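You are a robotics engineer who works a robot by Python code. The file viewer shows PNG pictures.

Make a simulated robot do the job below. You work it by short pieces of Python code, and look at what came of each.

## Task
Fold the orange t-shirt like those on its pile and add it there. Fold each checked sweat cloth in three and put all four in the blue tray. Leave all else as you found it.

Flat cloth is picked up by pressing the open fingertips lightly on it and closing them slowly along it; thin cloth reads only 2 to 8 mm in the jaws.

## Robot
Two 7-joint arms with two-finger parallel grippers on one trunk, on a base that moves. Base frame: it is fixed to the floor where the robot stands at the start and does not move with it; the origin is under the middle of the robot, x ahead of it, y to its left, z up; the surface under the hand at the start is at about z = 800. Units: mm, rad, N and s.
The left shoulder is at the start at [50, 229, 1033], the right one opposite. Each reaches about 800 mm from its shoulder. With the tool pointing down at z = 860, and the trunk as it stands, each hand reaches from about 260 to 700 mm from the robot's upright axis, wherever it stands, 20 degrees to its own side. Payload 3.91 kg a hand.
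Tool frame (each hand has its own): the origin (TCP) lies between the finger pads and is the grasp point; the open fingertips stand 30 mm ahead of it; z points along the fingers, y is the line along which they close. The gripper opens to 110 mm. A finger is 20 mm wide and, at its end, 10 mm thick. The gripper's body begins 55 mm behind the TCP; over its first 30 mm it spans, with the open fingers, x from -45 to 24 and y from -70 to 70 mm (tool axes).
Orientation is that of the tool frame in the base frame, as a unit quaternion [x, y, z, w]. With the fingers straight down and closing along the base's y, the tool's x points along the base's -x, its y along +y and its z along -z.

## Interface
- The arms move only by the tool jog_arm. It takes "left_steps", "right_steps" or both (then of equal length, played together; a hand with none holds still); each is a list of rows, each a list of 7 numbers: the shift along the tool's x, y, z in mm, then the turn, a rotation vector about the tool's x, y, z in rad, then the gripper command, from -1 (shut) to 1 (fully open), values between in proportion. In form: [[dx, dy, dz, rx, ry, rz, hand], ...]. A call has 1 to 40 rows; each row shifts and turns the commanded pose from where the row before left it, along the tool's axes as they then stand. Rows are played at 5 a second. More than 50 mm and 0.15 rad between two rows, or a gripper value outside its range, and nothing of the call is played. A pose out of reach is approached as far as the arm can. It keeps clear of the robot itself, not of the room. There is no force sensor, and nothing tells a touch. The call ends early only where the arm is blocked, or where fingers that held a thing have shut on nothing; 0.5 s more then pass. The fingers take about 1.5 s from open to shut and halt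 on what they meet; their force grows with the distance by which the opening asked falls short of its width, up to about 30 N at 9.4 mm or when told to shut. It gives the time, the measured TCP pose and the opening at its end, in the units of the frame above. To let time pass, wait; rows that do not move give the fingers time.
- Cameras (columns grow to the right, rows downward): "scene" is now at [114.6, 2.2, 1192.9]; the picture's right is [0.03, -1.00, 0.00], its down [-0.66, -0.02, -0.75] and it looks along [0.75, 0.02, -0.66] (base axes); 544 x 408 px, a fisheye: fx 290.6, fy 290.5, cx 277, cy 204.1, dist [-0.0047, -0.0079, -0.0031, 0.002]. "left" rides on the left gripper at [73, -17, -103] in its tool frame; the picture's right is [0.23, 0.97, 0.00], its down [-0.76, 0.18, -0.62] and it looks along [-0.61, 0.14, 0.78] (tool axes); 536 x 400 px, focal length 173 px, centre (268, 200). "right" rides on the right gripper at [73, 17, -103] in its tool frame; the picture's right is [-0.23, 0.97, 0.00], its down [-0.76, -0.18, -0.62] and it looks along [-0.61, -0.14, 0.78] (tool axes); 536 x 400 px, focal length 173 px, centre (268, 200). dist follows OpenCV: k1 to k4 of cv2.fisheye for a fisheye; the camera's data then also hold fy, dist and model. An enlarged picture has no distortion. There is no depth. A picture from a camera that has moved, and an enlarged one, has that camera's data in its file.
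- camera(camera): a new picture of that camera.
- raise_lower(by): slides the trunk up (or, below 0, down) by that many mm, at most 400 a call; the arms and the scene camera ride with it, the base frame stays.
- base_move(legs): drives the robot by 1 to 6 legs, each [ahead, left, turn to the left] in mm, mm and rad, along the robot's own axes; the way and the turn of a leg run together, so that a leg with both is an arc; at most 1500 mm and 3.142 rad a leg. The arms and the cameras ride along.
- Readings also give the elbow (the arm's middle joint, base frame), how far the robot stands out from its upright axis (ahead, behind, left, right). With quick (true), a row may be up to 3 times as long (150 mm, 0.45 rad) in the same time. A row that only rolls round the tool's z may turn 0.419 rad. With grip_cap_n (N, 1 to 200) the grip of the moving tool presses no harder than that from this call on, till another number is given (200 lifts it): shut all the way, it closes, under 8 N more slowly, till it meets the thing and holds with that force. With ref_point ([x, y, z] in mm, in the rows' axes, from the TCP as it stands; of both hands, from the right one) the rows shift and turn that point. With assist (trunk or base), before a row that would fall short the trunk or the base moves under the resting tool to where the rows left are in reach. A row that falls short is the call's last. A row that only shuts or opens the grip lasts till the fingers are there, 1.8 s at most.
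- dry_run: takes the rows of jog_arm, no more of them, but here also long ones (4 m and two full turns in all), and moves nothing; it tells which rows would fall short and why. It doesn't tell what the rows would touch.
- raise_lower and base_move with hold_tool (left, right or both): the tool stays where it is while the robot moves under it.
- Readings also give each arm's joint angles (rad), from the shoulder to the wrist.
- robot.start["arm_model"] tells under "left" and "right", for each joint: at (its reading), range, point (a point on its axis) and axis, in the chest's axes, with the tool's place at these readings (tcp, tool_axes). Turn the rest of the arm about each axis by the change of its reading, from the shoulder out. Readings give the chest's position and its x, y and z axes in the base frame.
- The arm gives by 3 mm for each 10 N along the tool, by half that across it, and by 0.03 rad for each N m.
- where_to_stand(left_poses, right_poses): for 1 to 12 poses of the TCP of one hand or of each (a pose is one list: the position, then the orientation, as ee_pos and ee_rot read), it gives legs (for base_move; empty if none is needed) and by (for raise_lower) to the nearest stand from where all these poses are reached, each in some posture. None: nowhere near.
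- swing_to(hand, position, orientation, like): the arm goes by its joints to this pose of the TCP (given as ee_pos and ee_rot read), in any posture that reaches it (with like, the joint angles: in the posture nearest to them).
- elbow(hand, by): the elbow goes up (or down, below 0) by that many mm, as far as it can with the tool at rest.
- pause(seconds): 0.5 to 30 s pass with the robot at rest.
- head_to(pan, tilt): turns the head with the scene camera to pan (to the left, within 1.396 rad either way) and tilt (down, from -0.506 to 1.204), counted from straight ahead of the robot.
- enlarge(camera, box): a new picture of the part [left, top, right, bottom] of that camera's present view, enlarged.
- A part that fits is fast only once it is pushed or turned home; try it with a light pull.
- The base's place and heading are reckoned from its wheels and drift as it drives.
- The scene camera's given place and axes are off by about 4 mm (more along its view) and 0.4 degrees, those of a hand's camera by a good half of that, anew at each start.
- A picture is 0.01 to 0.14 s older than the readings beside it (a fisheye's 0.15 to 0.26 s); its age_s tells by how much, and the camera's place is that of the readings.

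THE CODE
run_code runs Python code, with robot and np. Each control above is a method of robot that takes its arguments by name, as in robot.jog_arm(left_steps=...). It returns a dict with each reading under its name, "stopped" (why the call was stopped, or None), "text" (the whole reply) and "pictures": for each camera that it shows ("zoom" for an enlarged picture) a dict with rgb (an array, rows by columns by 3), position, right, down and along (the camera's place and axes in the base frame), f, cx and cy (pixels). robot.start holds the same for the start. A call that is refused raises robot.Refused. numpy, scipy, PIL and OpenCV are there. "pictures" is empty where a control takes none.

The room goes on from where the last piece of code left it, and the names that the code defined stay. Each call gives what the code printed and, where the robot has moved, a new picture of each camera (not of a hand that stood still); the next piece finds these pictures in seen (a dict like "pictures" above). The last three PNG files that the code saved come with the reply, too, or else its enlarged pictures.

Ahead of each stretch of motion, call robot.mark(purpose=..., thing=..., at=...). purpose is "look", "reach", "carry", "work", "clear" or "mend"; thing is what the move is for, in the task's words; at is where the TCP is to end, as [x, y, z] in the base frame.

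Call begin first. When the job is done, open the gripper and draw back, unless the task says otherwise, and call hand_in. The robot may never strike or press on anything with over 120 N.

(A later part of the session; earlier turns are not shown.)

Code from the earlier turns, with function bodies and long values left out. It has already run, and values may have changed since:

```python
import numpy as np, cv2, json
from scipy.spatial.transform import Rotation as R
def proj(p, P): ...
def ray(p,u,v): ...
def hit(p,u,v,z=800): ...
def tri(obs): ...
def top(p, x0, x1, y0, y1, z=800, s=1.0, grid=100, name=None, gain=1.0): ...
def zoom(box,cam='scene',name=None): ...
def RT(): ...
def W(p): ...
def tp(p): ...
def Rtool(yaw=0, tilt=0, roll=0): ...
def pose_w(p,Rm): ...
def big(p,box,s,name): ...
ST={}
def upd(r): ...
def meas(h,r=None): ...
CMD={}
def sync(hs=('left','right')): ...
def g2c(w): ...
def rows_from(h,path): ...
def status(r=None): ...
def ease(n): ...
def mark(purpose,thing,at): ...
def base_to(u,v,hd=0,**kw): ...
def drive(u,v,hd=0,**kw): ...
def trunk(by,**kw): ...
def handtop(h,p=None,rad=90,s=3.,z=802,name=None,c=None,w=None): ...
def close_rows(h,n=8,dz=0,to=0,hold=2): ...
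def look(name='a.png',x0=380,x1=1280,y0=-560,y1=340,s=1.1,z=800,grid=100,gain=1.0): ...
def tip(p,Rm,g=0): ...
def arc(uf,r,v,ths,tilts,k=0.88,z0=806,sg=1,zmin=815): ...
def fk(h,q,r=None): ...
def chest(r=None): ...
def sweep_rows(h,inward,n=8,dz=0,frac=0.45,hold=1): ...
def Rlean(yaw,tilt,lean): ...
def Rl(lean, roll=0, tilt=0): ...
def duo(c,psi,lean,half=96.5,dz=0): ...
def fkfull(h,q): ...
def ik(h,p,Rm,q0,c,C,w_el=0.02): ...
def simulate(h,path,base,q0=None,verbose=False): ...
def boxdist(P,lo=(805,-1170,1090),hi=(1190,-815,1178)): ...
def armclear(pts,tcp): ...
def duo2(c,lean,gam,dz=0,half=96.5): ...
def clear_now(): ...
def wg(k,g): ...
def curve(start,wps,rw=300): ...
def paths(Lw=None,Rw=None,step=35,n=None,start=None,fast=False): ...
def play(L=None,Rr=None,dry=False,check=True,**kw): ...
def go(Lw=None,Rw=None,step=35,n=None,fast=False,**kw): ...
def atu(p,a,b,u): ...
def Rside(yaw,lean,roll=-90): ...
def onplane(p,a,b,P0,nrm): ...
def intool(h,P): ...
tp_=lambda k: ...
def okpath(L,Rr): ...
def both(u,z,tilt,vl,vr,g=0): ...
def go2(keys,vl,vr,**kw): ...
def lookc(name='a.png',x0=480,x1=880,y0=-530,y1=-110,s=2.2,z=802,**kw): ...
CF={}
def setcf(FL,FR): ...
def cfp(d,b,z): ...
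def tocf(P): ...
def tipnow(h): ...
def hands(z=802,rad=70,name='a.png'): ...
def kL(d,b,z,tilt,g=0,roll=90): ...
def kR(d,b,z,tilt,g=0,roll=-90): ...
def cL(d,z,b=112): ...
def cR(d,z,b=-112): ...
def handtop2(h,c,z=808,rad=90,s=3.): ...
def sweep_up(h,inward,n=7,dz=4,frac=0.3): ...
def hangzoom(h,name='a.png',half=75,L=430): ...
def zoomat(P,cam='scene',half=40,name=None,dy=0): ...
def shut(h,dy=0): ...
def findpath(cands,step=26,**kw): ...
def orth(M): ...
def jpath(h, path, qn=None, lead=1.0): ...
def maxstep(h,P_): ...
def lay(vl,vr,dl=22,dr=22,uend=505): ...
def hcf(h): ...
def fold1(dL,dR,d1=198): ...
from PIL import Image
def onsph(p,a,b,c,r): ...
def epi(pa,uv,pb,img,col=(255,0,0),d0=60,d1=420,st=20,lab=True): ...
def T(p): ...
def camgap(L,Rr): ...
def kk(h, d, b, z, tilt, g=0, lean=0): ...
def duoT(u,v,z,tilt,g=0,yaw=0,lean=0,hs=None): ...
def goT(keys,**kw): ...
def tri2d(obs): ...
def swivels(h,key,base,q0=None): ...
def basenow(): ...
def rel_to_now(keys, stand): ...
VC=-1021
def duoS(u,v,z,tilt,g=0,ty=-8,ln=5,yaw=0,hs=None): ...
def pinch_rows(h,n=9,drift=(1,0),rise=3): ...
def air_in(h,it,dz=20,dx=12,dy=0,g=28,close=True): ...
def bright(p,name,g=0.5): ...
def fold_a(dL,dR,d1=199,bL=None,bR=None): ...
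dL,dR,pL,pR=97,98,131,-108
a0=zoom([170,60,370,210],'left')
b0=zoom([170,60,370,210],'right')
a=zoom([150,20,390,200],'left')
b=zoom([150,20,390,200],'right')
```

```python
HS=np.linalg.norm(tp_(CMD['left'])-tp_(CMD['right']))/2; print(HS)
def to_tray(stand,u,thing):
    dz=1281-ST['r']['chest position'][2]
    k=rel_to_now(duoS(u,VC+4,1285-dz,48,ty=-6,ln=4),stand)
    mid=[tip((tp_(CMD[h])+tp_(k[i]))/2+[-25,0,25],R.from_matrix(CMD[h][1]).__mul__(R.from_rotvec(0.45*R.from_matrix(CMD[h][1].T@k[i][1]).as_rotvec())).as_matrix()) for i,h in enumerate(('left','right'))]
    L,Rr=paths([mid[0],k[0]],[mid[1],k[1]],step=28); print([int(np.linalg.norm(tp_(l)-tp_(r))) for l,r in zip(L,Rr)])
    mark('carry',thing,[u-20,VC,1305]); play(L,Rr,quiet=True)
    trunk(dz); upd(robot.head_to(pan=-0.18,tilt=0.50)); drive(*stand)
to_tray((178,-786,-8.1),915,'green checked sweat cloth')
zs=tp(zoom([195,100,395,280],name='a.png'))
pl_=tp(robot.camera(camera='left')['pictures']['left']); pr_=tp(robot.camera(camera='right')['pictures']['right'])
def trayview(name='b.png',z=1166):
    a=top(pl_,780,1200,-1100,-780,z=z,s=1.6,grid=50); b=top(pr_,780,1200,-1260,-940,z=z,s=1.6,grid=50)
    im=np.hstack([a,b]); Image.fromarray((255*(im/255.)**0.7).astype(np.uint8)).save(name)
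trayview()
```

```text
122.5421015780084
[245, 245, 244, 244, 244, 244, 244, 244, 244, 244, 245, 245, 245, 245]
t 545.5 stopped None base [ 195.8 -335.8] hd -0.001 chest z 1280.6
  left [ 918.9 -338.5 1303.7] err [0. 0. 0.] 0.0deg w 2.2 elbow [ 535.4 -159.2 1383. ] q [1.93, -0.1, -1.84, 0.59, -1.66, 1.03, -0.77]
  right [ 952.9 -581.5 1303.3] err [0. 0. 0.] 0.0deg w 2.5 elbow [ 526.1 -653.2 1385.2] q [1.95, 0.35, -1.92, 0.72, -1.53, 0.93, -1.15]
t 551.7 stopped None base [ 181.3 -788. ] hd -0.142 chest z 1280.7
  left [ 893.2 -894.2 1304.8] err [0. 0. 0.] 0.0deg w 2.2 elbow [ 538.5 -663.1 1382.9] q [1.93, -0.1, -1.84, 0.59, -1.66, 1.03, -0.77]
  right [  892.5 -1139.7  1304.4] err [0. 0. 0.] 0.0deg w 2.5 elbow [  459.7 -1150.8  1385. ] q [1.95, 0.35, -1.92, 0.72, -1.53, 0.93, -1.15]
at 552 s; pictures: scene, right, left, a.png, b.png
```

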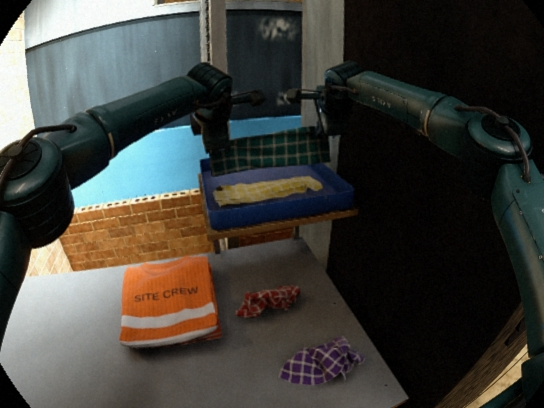

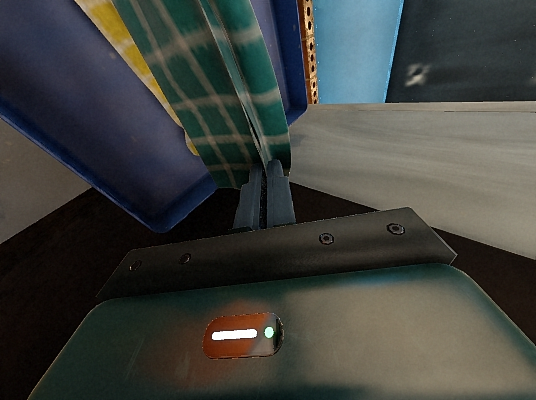

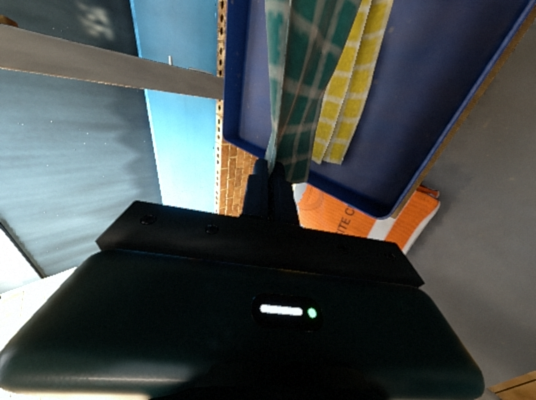

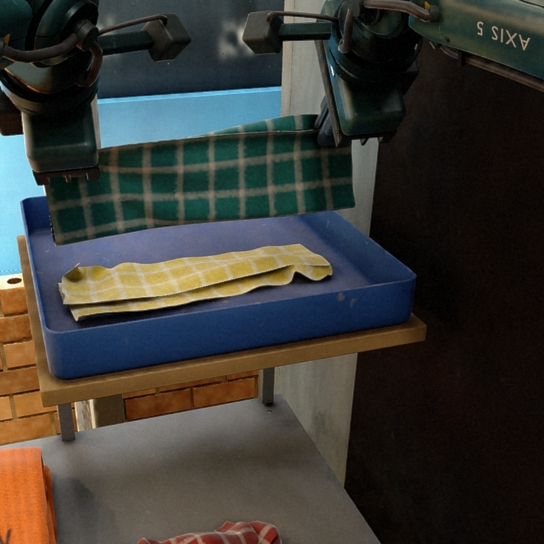

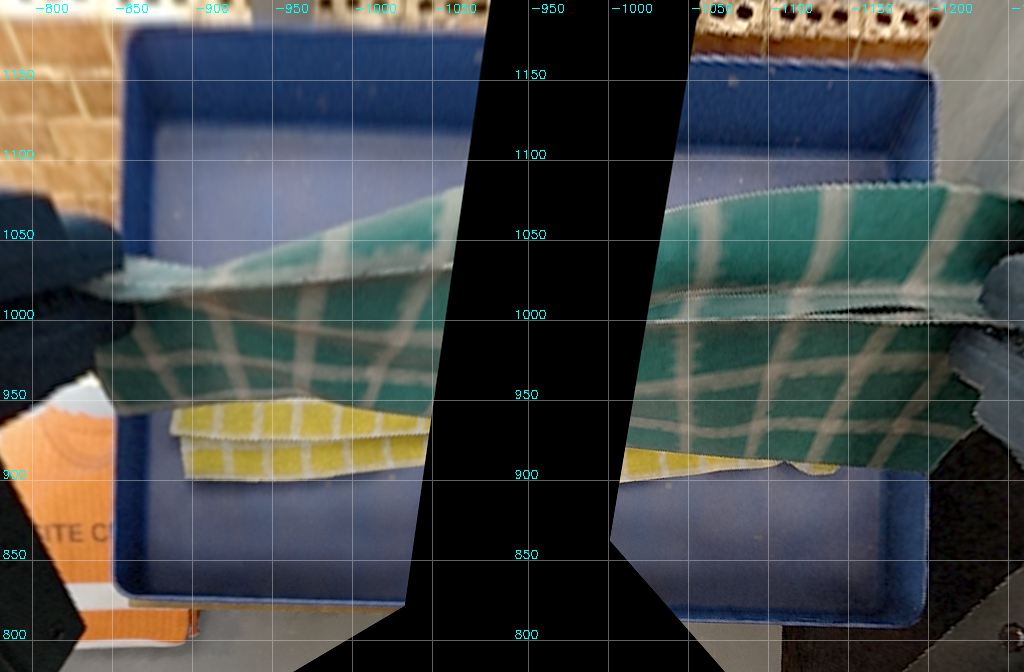

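```python
h2=tp(zoom([170,60,340,220],'right')); bright(h2,'a.png',0.7)
h1=tp(zoom([290,110,350,175])); bright(h1,'b.png',0.6)
```

```text
at 553 s; pictures: a.png, b.png
```

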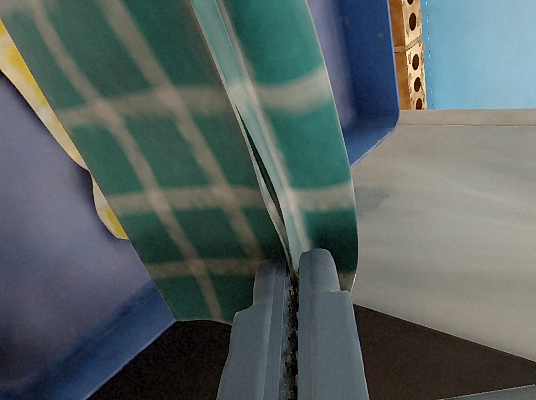

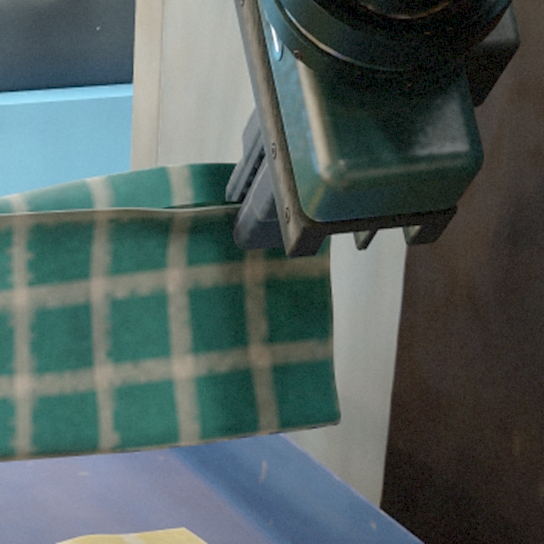

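```python
VC=-1023
def dS(u,z,t,g=0,dv=0): return duoS(u,VC+dv,z,t,g=g,yaw=-3,ty=-5,ln=5)
K=[dS(930,1250,52),dS(940,1203,54),dS(914,1180,45),dS(890,1157,35),dS(874,1141,27)]
K3=[dS(873,1143,26,g=24),dS(862,1168,26,g=26),dS(850,1235,30,g=30,dv=10)]
L,Rr=paths([k[0] for k in K+K3],[k[1] for k in K+K3],step=16); print(okpath(L,Rr))
c,C=chest(); o=simulate('right',Rr,(c[0],c[1],-8.1,c[2])); print(min(x[2][3][1] for x in o))
mark('carry','green checked sweat cloth',[860,VC,1168])
goT(K,step=16)
zs=tp(zoom([195,130,365,250],name='a.png'))
a=zoom([150,20,390,220],'left'); b=zoom([150,20,390,220],'right')
Image.fromarray(np.hstack([a['rgb'],b['rgb']])).save('b.png')
```

```text
(True, 'every row is in reach')
-1170.2645639504262
t 556.2 stopped None base [ 181.2 -788.1] hd -0.142 chest z 1280.7
  left [ 866.8 -896.7 1167.2] err [-0.5 -0.5 -0.4] 0.5deg w 2.2 elbow [ 547.9 -682.1 1320. ] q [1.71, -0.16, -1.77, 0.43, -1.5, 1.16, -0.97]
  right [  854.7 -1140.3  1167.4] err [ 0.2  0.6 -0.2] 0.3deg w 2.5 elbow [  473.  -1151.4  1340. ] q [1.79, 0.34, -1.95, 0.72, -1.46, 1.12, -1.15]
at 556 s; pictures: scene, right, left, a.png, b.png
```

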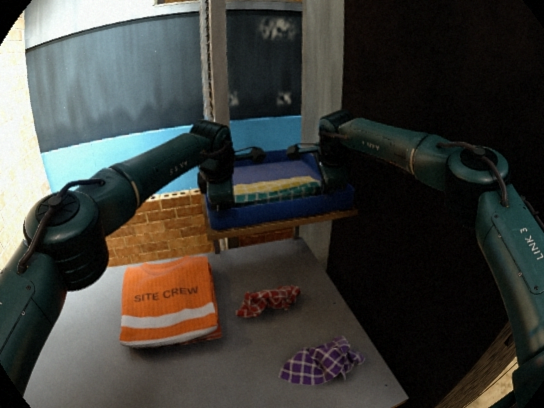

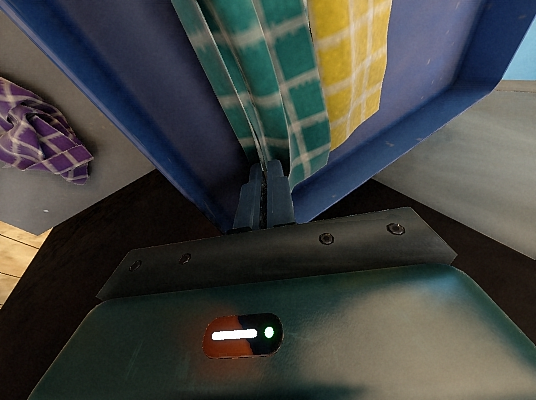

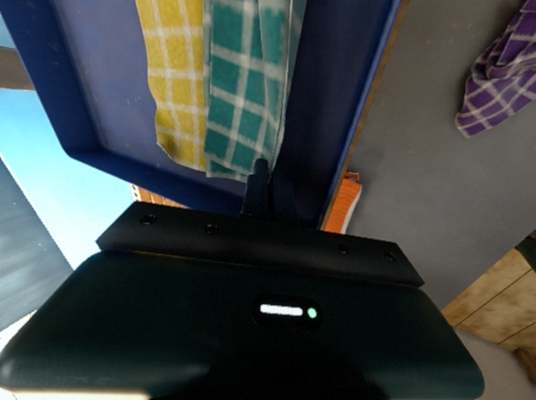

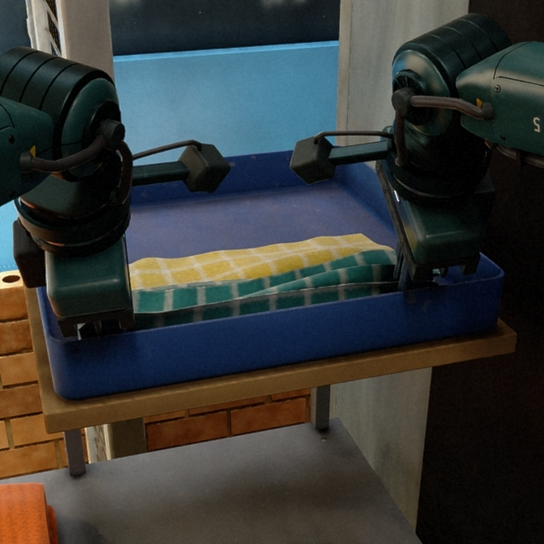

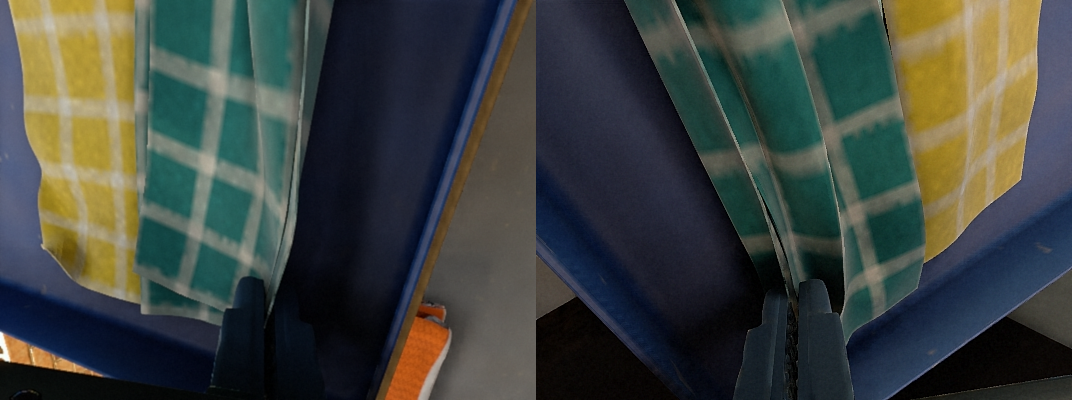

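```python
mark('clear','green checked sweat cloth',[855,VC,1255])
goT([dS(874,1143,27,g=26)],n=3,quiet=True)
goT([dS(867,1168,26,g=28),dS(866,1228,28,g=30,dv=8)],step=16)
zs=tp(zoom([195,130,365,250],name='a.png'))
pl_=tp(robot.camera(camera='left')['pictures']['left']); pr_=tp(robot.camera(camera='right')['pictures']['right'])
trayview(z=1130)
h2=tp(zoom([130,0,370,190],'right')); bright(h2,'c.png',0.7)
```

```text
t 563.9 stopped None base [ 181.2 -788.1] hd -0.142 chest z 1280.6
  left [ 858.9 -888.1 1255.1] err [ 0.  -0.   0.7] 0.3deg w 28.6 elbow [ 539.3 -679.5 1363. ] q [1.85, -0.16, -1.72, 0.41, -1.47, 1.29, -1.01]
  right [  846.1 -1132.7  1254.3] err [ 0.1  0.2 -0.1] 0.2deg w 28.9 elbow [  465.6 -1143.8  1379. ] q [1.93, 0.32, -1.91, 0.7, -1.44, 1.26, -1.19]
at 564 s; pictures: scene, right, left, a.png, b.png, c.png
```

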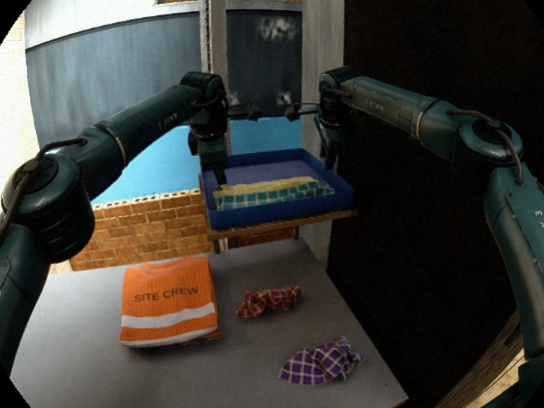

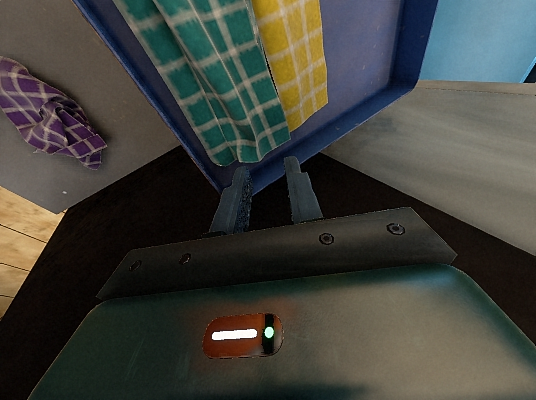

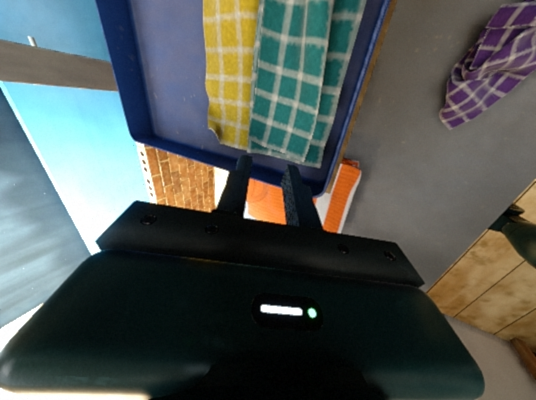

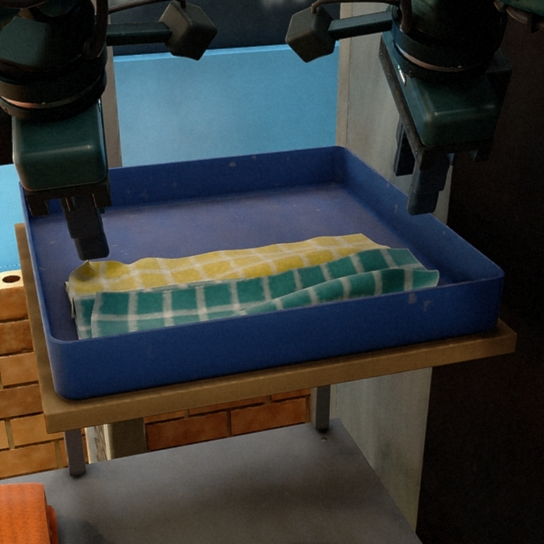

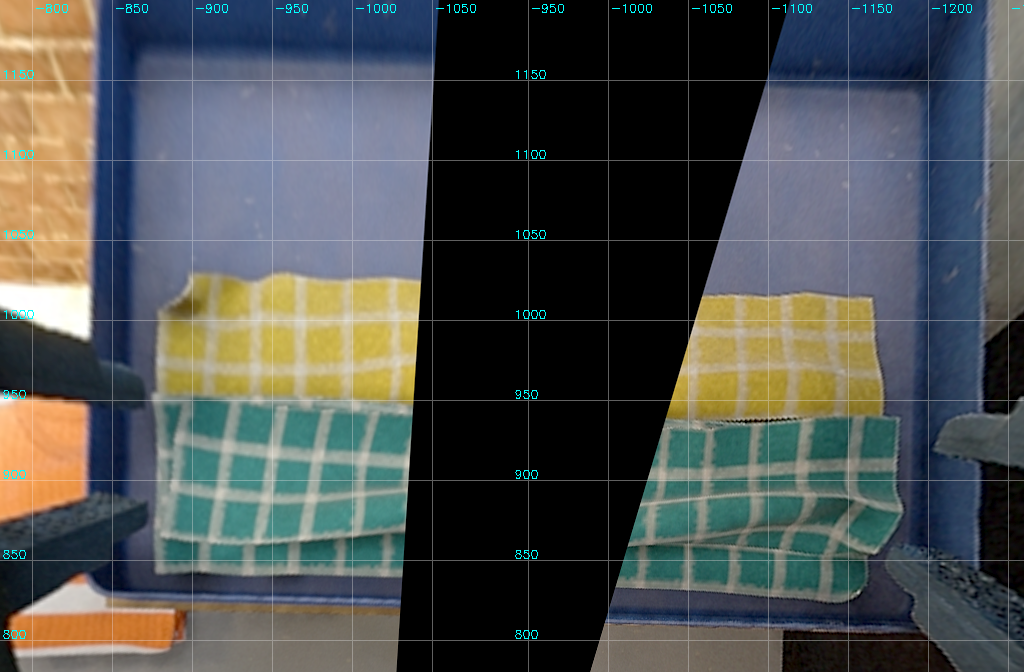

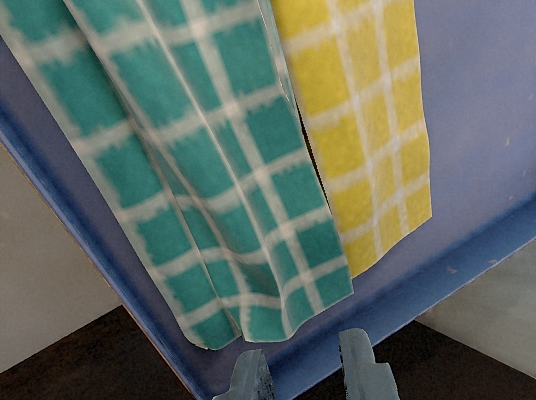

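```python
mark('reach','purple checked sweat cloth',[580,-1000,880])
drive(205,-350,0)
trunk(-100)
upd(robot.head_to(pan=-0.55,tilt=0.80))
s1=tp(robot.camera(camera='scene')['pictures']['scene'])
zg=zoomat([610,-1020,805],half=45,name='a.png')
top(zg,500,760,-1180,-880,z=803,s=3,grid=50,name='b.png');
```

```text
t 568.4 stopped None base [ 199.2 -352.4] hd 0.005 chest z 1280.7
  left [ 889.7 -353.7 1254.6] err [0. 0. 0.] 0.0deg w 28.6 elbow [ 544.2 -192.6 1363. ] q [1.85, -0.16, -1.72, 0.41, -1.47, 1.29, -1.01]
  right [ 911.4 -597.7 1254.5] err [0. 0. 0.] 0.0deg w 28.9 elbow [ 535.9 -661.3 1378.8] q [1.93, 0.32, -1.91, 0.7, -1.44, 1.26, -1.19]
t 570.2 stopped None base [ 199.2 -352.2] hd 0.005 chest z 1180.9
  left [ 889.2 -353.1 1156.1] err [0. 0. 0.] 0.0deg w 28.6 elbow [ 544.2 -192.5 1263. ] q [1.85, -0.16, -1.71, 0.41, -1.47, 1.29, -1.01]
  right [ 910.6 -596.7 1155.6] err [0. 0. 0.] 0.0deg w 28.9 elbow [ 535.6 -661.1 1279. ] q [1.93, 0.32, -1.91, 0.7, -1.44, 1.26, -1.19]
at 571 s; pictures: scene, right, left, a.png, b.png
```

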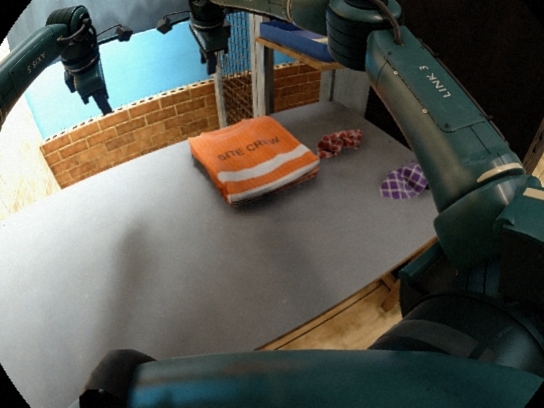

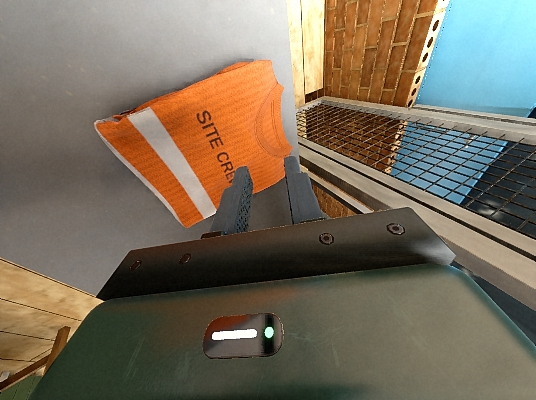

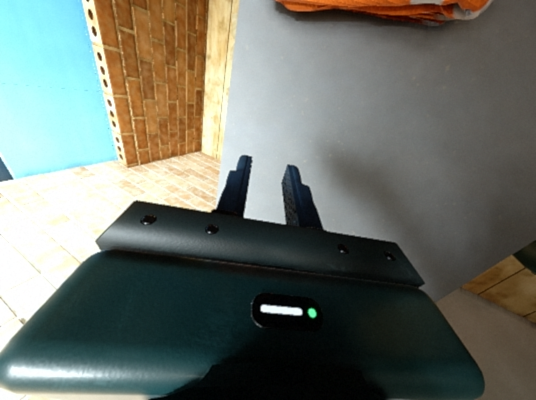

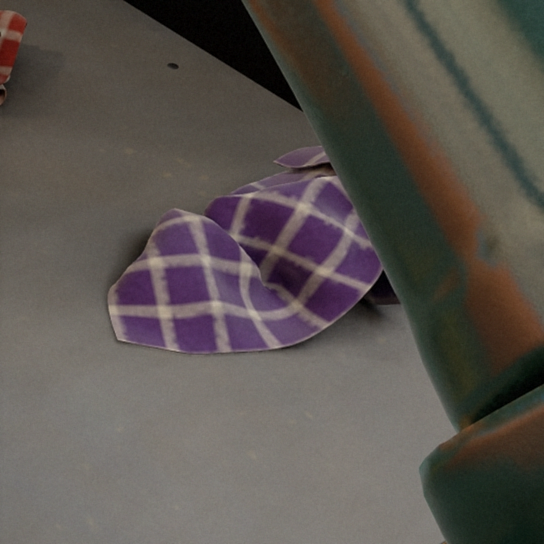

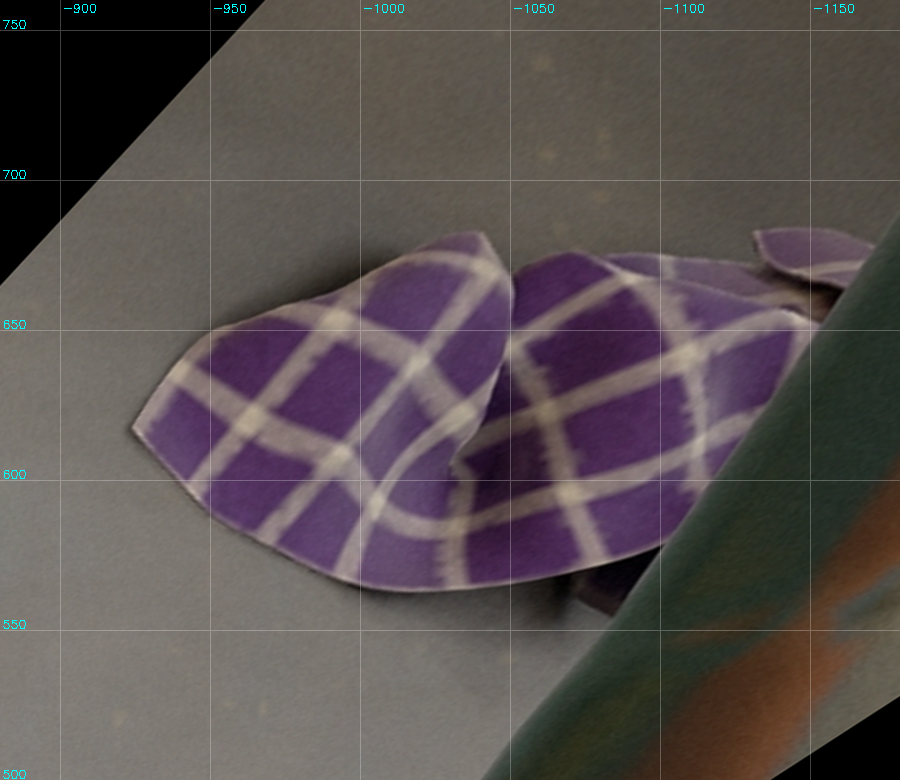

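```python
P0=np.array([585,-992,850.]); Rk=Rtool(0,0,-27); print(np.round(Rk[:,0],2))
mark('reach','purple checked sweat cloth',[585,-992,829])
Ra=[tip([760,-720,1075],Rtool(0,14,-72),40),tip([630,-920,930],Rtool(0,3,-42),40),tip(P0,Rk,40)]
La=[tip([800,-290,1130],Rside(0,-20,90),30),tip([735,-225,1140],Rside(-5,-50,90),30),tip([715,-205,1150],Rside(-8,-72,90),30)]
L,Rr=paths(La,Ra,step=34); print(len(L),okpath(L,Rr))
c,C=chest(); o=simulate('right',Rr,(c[0],c[1],0,c[2])); print('elbow v',min(x[2][3][1] for x in o),'shelf',np.min([armclear(x[2],k[0]) for x,k in zip(o,Rr)],0))
```

```text
[-0.9  0.5  0. ]
18 (True, 'every row is in reach')
elbow v -884.3038960896383 shelf [325. 156. 100.]
at 571 s; pictures: scene
```

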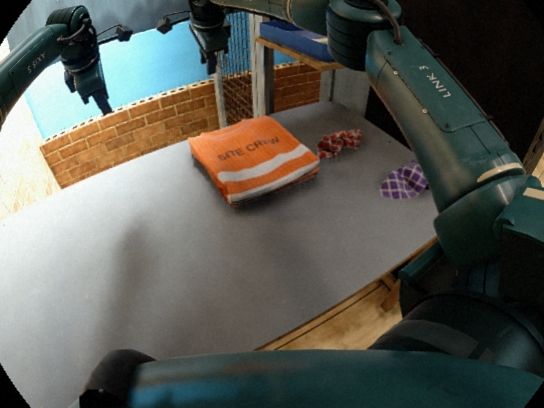

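```python
Ra=[tip([735,-690,1070],Rtool(0,14,-72),40),tip([615,-910,930],Rtool(0,3,-42),40),tip(P0,Rk,40)]
L,Rr=paths(La,Ra,step=34); o=simulate('right',Rr,(c[0],c[1],0,c[2])); print('shelf',np.min([armclear(x[2],k[0]) for x,k in zip(o,Rr)],0))
play(L,Rr)
handtop('right',z=805,name='a.png',rad=100,s=3.5);
hr=tp(zoom([150,60,390,240],'right',name='b.png'))
```

```text
shelf [326. 180. 139.]
t 576.2 stopped None base [ 199.2 -352.2] hd 0.005 chest z 1180.7
  left [ 718.9 -177.6 1157.4] err [-0.1 -0.9 -1.9] 0.2deg w 28.6 elbow [ 467.6   99.5 1152. ] q [1.4, 0.86, -1.17, 1.31, -0.56, 1.4, -1.27]
  right [ 586.  -992.4  879.2] err [ 1.  -0.4 -0.8] 0.1deg w 37.9 elbow [ 327.8 -881.6 1178.1] q [1.67, 1.38, -2.12, 1.1, -1.34, 1.18, -3.0]
at 576 s; pictures: scene, right, left, a.png, b.png
```

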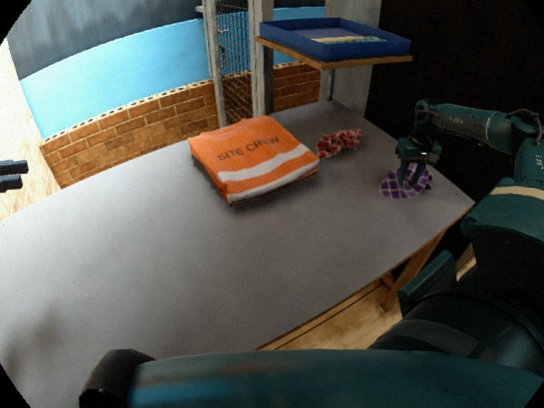

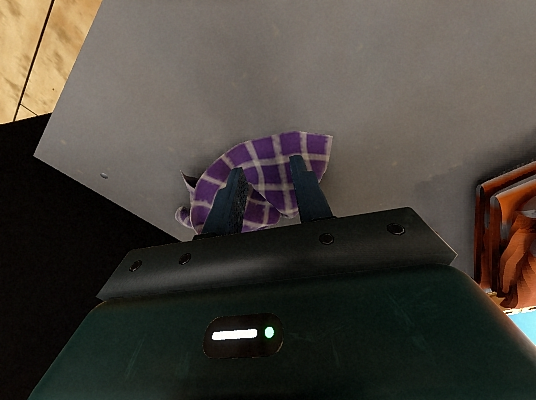

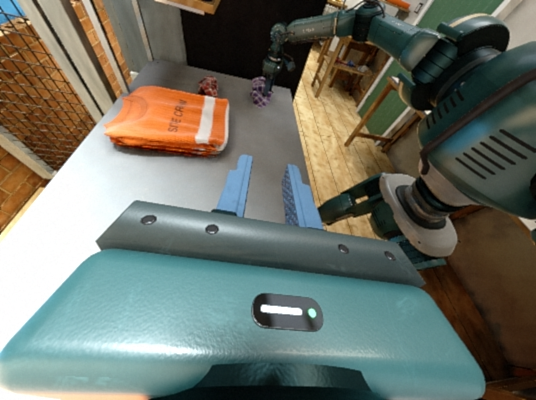

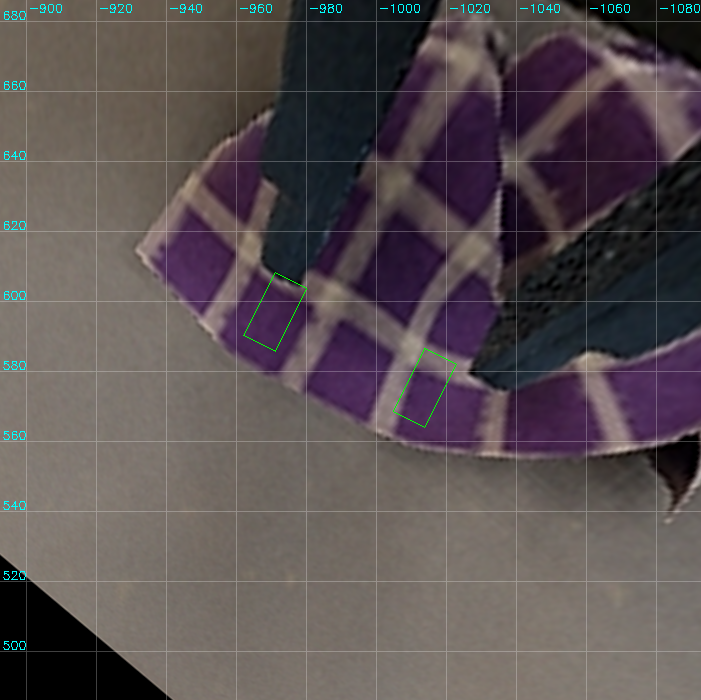

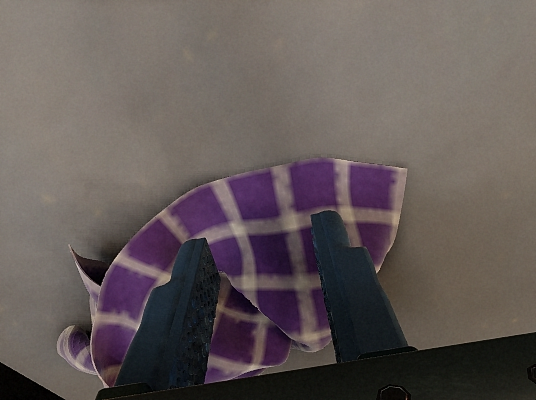

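```python
Pg=np.array([578,-996,798.]); Rk=Rtool(0,0,-30)
go(None,[tip(Pg+[1,1,16],Rk,42),tip(Pg,Rk,42)],step=14)
play(None,pinch_rows('right',n=8,drift=(0.45,0.89)))
mark('carry','purple checked sweat cloth',[690,-365,1253])
go(None,[tip(Pg+[2,10,60],Rtool(0,0,-34),0)],n=4)
hr=tp(zoom([150,60,390,240],'right',name='b.png')); zg=zoomat([600,-1020,820],half=50,name='a.png')
```

```text
t 577.4 stopped None base [ 199.2 -352.1] hd 0.005 chest z 1181.1
  left [ 718.4 -176.4 1157.6] err [-0.5  0.3 -1.7] 0.2deg w 28.6 elbow [ 466.5   99.8 1152. ] q [1.4, 0.86, -1.17, 1.31, -0.56, 1.4, -1.27]
  right [ 579.6 -996.   830.5] err [ 1.6 -0.   2.5] 0.2deg w 40.9 elbow [ 342.6 -877.5 1161. ] q [1.44, 1.33, -2.04, 1.01, -1.25, 1.06, -3.01]
t 580.6 stopped None base [ 199.2 -352.2] hd 0.005 chest z 1180.9
  left [ 718.8 -177.3 1157.6] err [-0.2 -0.6 -1.7] 0.2deg w 28.6 elbow [ 467.7   99.7 1152.1] q [1.4, 0.86, -1.17, 1.31, -0.56, 1.4, -1.27]
  right [ 580.6 -994.   830.6] err [ 1.5 -0.2 -0.4] 0.2deg w 1.9 elbow [ 341.7 -878.4 1161. ] q [1.45, 1.33, -2.04, 1.02, -1.26, 1.06, -3.0]
t 581.9 stopped None base [ 199.2 -352.2] hd 0.005 chest z 1180.8
  left [ 719.  -177.6 1157.5] err [ 0.1 -0.8 -1.8] 0.2deg w 28.6 elbow [ 467.7   99.7 1152.1] q [1.4, 0.86, -1.17, 1.31, -0.56, 1.4, -1.27]
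  right [ 580.9 -986.6  887.2] err [ 0.9 -0.6 -0.8] 0.3deg w 1.9 elbow [ 315.8 -885.5 1175.1] q [1.6, 1.43, -1.97, 1.16, -1.41, 1.23, -2.85]
at 582 s; pictures: scene, right, b.png, a.png
```

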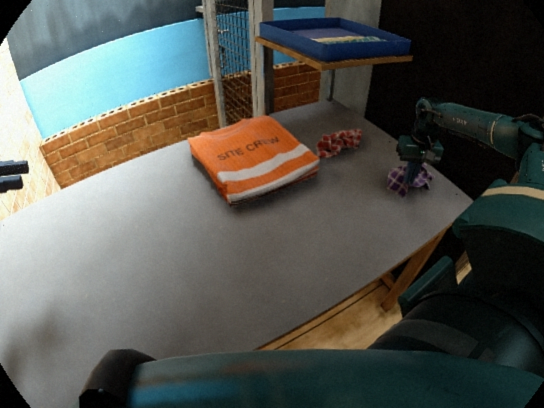

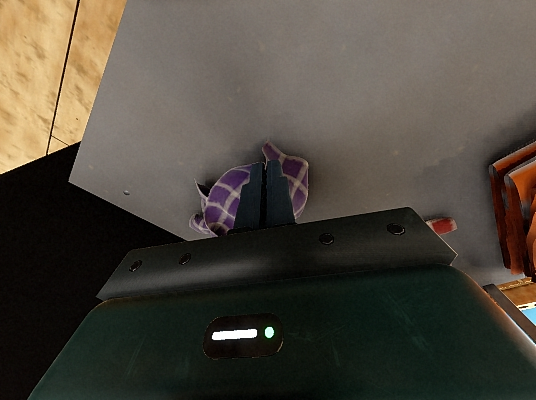

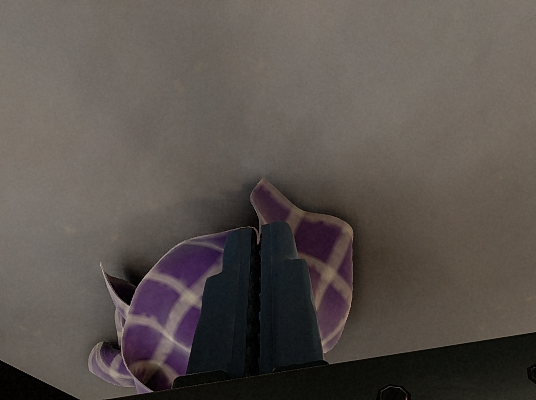

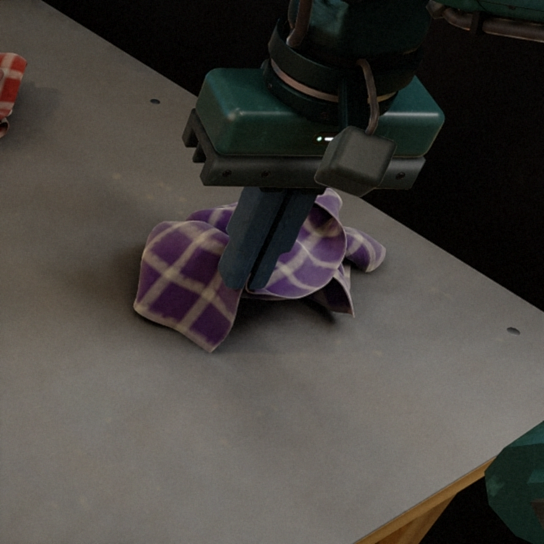

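```python
upd(robot.head_to(pan=0.05,tilt=0.72))
go(None,[tip([590,-880,990],Rtool(0,3,-52)),tip([635,-610,1150],Rtool(0,12,-78)),tip([690,-375,1225],Rtool(0,22,-90))],step=32)
upd(robot.pause(seconds=1.0))
ha=hangzoom('right',name='c.png'); t_=tipnow('right')
hb=zoomat(t_+[0,20,-45],half=38,name='a.png'); hl=tp(zoom([200,40,360,190],'left',name='b.png')); h2=tp(zoom([215,90,315,190],'right'))
Image.fromarray(np.hstack([hl['rgb'],h2['rgb']])).save('b.png')
```

```text
t 588.6 stopped None base [ 199.2 -352.1] hd 0.005 chest z 1180.3
  left [ 718.9 -177.5 1157.5] err [-0.  -0.7 -1.8] 0.2deg w 28.6 elbow [ 467.7   99.7 1152.1] q [1.4, 0.86, -1.17, 1.31, -0.56, 1.4, -1.26]
  right [ 679.8 -374.7 1252.4] err [ 1.   0.3 -0.4] 0.3deg w 1.9 elbow [ 503.  -645.9 1351. ] q [2.17, 0.28, -1.55, 1.46, -1.37, 1.66, -0.37]
at 591 s; pictures: scene, right, c.png, a.png, b.png
```

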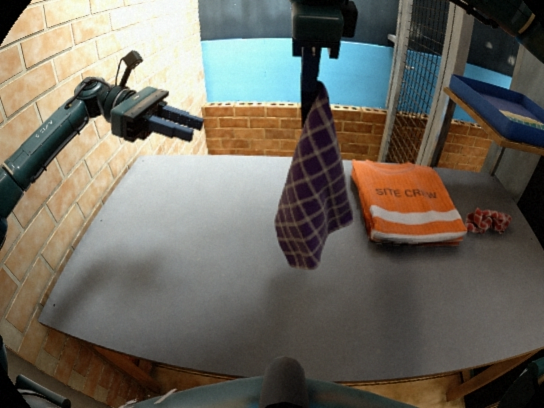

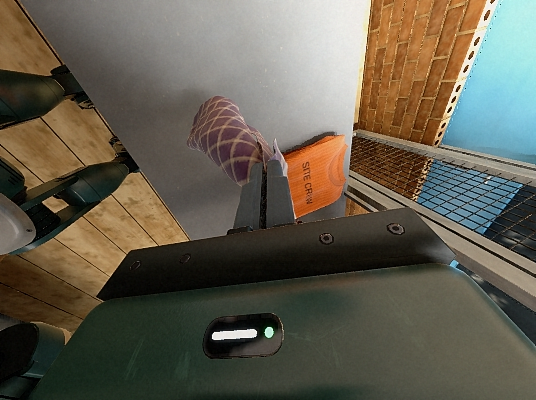

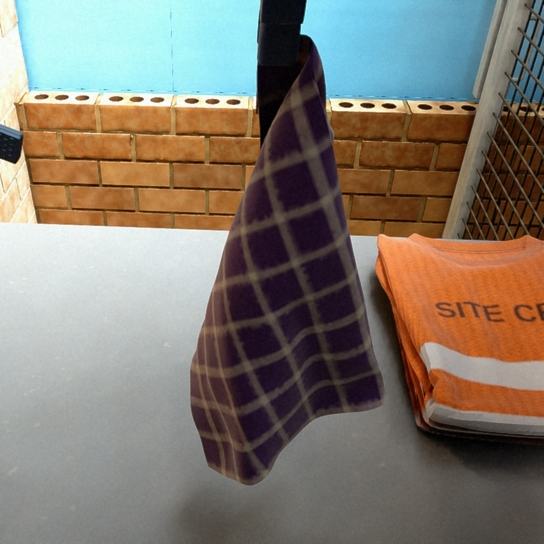

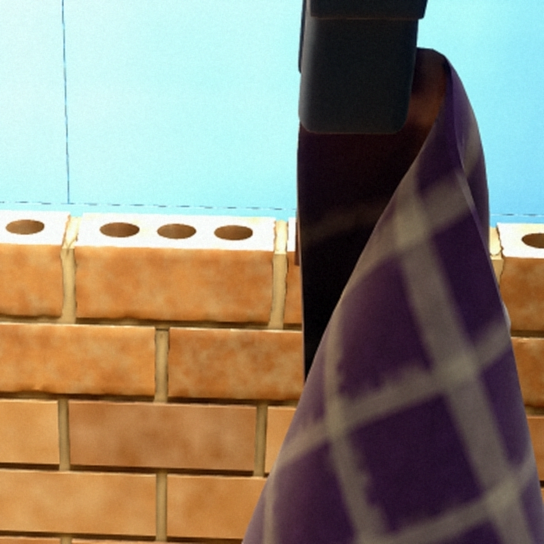

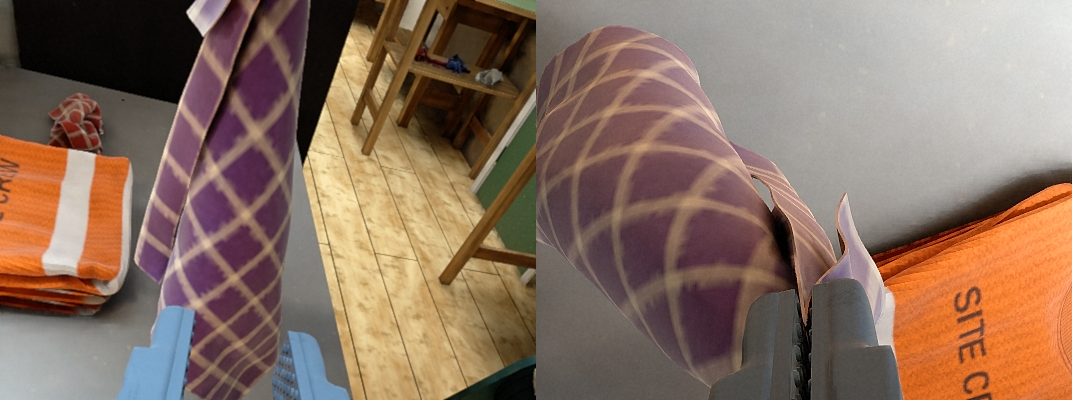

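```python
hl=tp(zoom([230,0,330,80],'left',name='a.png')); h2=tp(zoom([250,125,300,185],'right',name='b.png')); h3=tp(zoom([220,100,290,170],'left',name='c.png'))
```

```text
at 593 s; pictures: a.png, b.png, c.png
```

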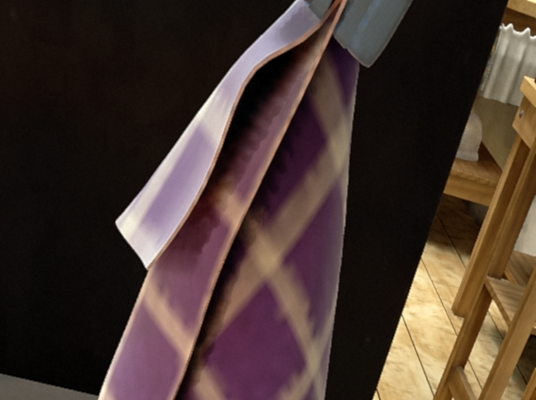

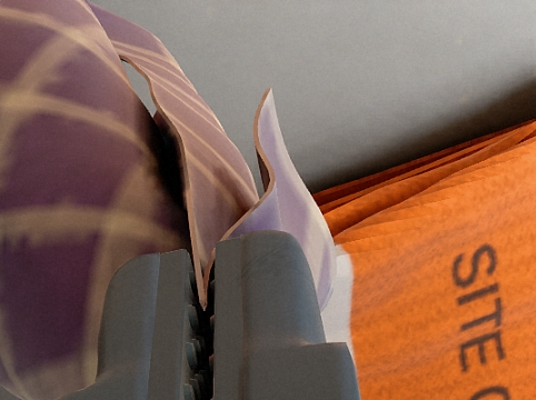

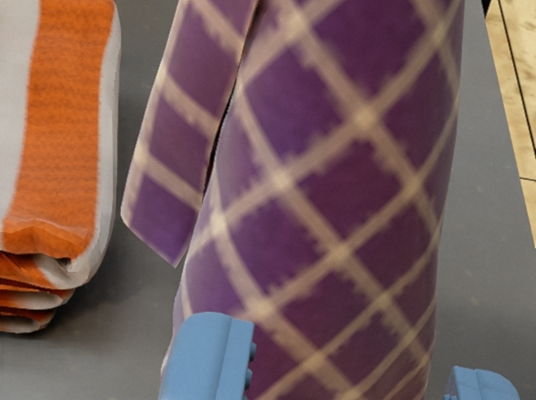

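```python
print(t_)
for n_,a_,b_ in (('A',(148,269),(270,89)),('up1',(218,150),(257,140)),('up2',(243,72),(270,190)),('bot',(116,222),(333,240)),('e1',(240,225),(178,140)),('e2',(190,345),(150,85))):
    X,e=tri([(hl,*a_),(h2,*b_)]); print(n_,X.round(),(X-t_).round(),np.round(e[0],1),intool('left',X).round())
```

```text
[ 691.  -375.1 1224.3]
A [ 723. -366. 1176.] [ 32.   9. -48.] 2.5 [ 76. -31. 171.]
up1 [ 711. -364. 1201.] [ 20.  11. -23.] 2.8 [ 99. -18. 163.]
up2 [ 708. -367. 1213.] [ 17.   8. -11.] 3.3 [112. -16. 162.]
bot [ 730. -397. 1175.] [ 39. -22. -50.] 2.8 [ 84. -42. 200.]
e1 [ 703. -364. 1189.] [ 12.  11. -35.] 3.0 [ 89. -10. 168.]
e2 [ 709. -364. 1163.] [ 18.  11. -61.] 4.1 [ 64. -16. 175.]
at 593 s; pictures: none, as the robot has not moved
```

```python
t0=tp_(CMD['right']); Ap=t_+[43,9,-39]
def Rfrom(z,x):
    z=np.array(z,float); z/=np.linalg.norm(z); x=np.array(x,float); x-=z*(x@z); x/=np.linalg.norm(x); return np.c_[x,np.cross(z,x),z]
Rg=Rfrom([0.14,-0.98,-0.10],[-0.58,0,0.81]); tg=Ap+20*Rg[:,2]+10*Rg[:,0]
L,Rr=paths([tip(tg-62*Rg[:,2],Rg,24)],[tip(t0,Rtool(0,40,-90))],step=22); print(len(L),okpath(L,Rr),camgap(L,Rr))
mark('reach','purple checked sweat cloth',tg-30*Rg[:,2])
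play(L,Rr); upd(robot.pause(seconds=0.6))
hl=tp(zoom([210,60,330,180],'left',name='a.png')); h2=tp(zoom([225,110,315,190],'right',name='b.png'))
```

```text
10 (True, 'every row is in reach') [133. 176. 174.]
t 595.8 stopped None base [ 199.2 -352.1] hd 0.005 chest z 1180.3
  left [ 718.5 -297.2 1199. ] err [ 0.3 -0.4 -1.6] 0.3deg w 25.6 elbow [ 478.9   79.9 1120.9] q [1.27, 0.77, -1.03, 1.66, -0.74, 0.75, -1.56]
  right [ 671.8 -375.2 1247. ] err [ 1.1 -0.2 -1. ] 0.1deg w 1.9 elbow [ 488.3 -668.6 1363.1] q [2.23, 0.35, -1.62, 1.76, -1.61, 1.52, -0.16]
at 596 s; pictures: scene, right, left, a.png, b.png
```

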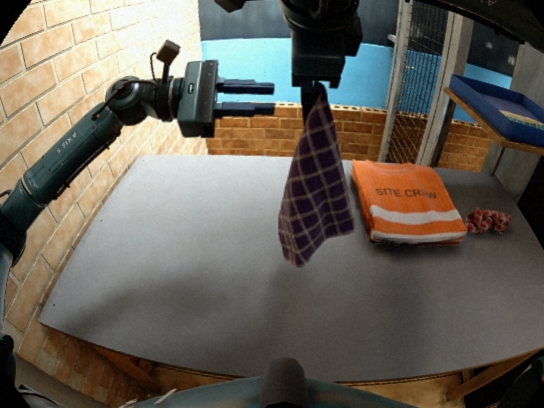

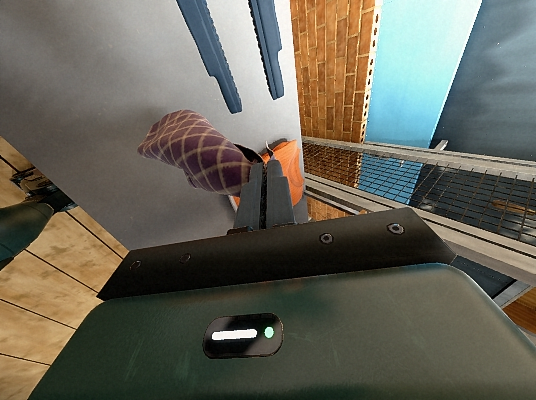

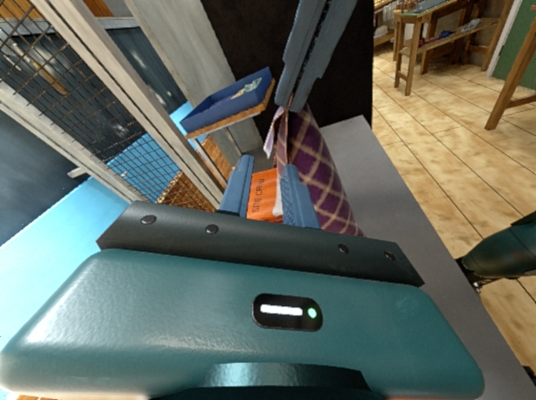

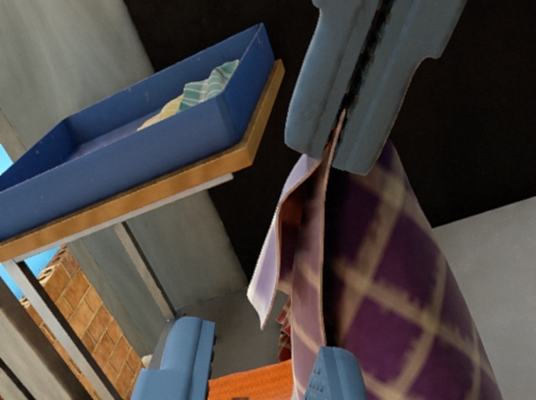

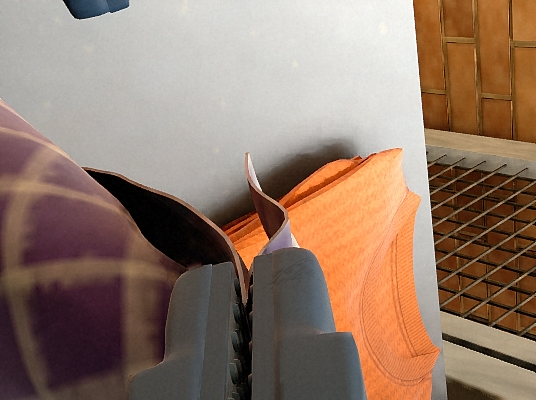

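```python
for n_,a_,b_ in (('A',(262,330),(247,153)),('up1',(280,260),(252,185)),('up2',(280,207),(285,213)),('e1',(322,265),(215,228)),('e2',(325,335),(170,195))):
    X,e=tri([(hl,*a_),(h2,*b_)]); print(n_,(X-t_).round(),np.round(e[0],1),intool('left',X).round(1))
```

```text
A [ 37.   9. -41.] 2.9 [-7.   5.5 70.5]
up1 [ 22.  12. -20.] 3.2 [18.5  5.1 63.6]
up2 [17. 11. -6.] 2.7 [32.6  0.8 62.7]
e1 [ 14.   5. -27.] 1.3 [17.8 16.6 70.4]
e2 [ 20.   5. -51.] 1.9 [-5.1 25.5 73.3]
at 596 s; pictures: none, as the robot has not moved
```

```python
def ray_tool(h,p,uv,z):
    P,Rm=meas(h); o=Rm.T@(p['position']-P); d=Rm.T@ray(p,*uv); return o+d*(z-o[2])/d[2]
for n_,uv,z in (('A',(262,330),70),('mid',(273,298),67),('up1',(280,260),64),('bot',(247,290),100),('e1',(322,265),70),('e1.5',(322,300),71),('e2',(325,335),73),('inner',(293,300),100)): print(n_,ray_tool('left',hl,uv,z).round(1))
```

```text
A [-6.5  2.5 70. ]
mid [ 5.9  3.  67. ]
up1 [18.6  1.9 64. ]
bot [ -6.4  -3.1 100. ]
e1 [18.  15.2 70. ]
e1.5 [ 7.2 18.6 71. ]
e2 [-4.9 23.5 73. ]
inner [ -6.2  14.1 100. ]
at 596 s; pictures: none, as the robot has not moved
```

```python
air_in('left',np.array([-6.5,2.5,70.]),dz=19,dx=10,dy=-5.5,g=17)
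hl2=tp(zoom([210,100,320,210],'left',name='b.png')); h3=tp(zoom([215,110,315,190],'right',name='a.png'))
```

```text
t 598.2 stopped None base [ 199.2 -352.2] hd 0.005 chest z 1180.3
  left [ 728.  -355.5 1195.6] err [ 0.7  0.2 -2.3] 0.2deg w 17.6 elbow [ 507.8   44.  1124.9] q [1.32, 0.63, -1.1, 1.61, -0.83, 0.67, -1.5]
  right [ 671.8 -375.2 1247. ] err [ 1.1 -0.2 -1. ] 0.2deg w 1.9 elbow [ 488.3 -668.6 1363.1] q [2.23, 0.35, -1.62, 1.76, -1.61, 1.52, -0.16]
at 599 s; pictures: scene, left, b.png, a.png
```

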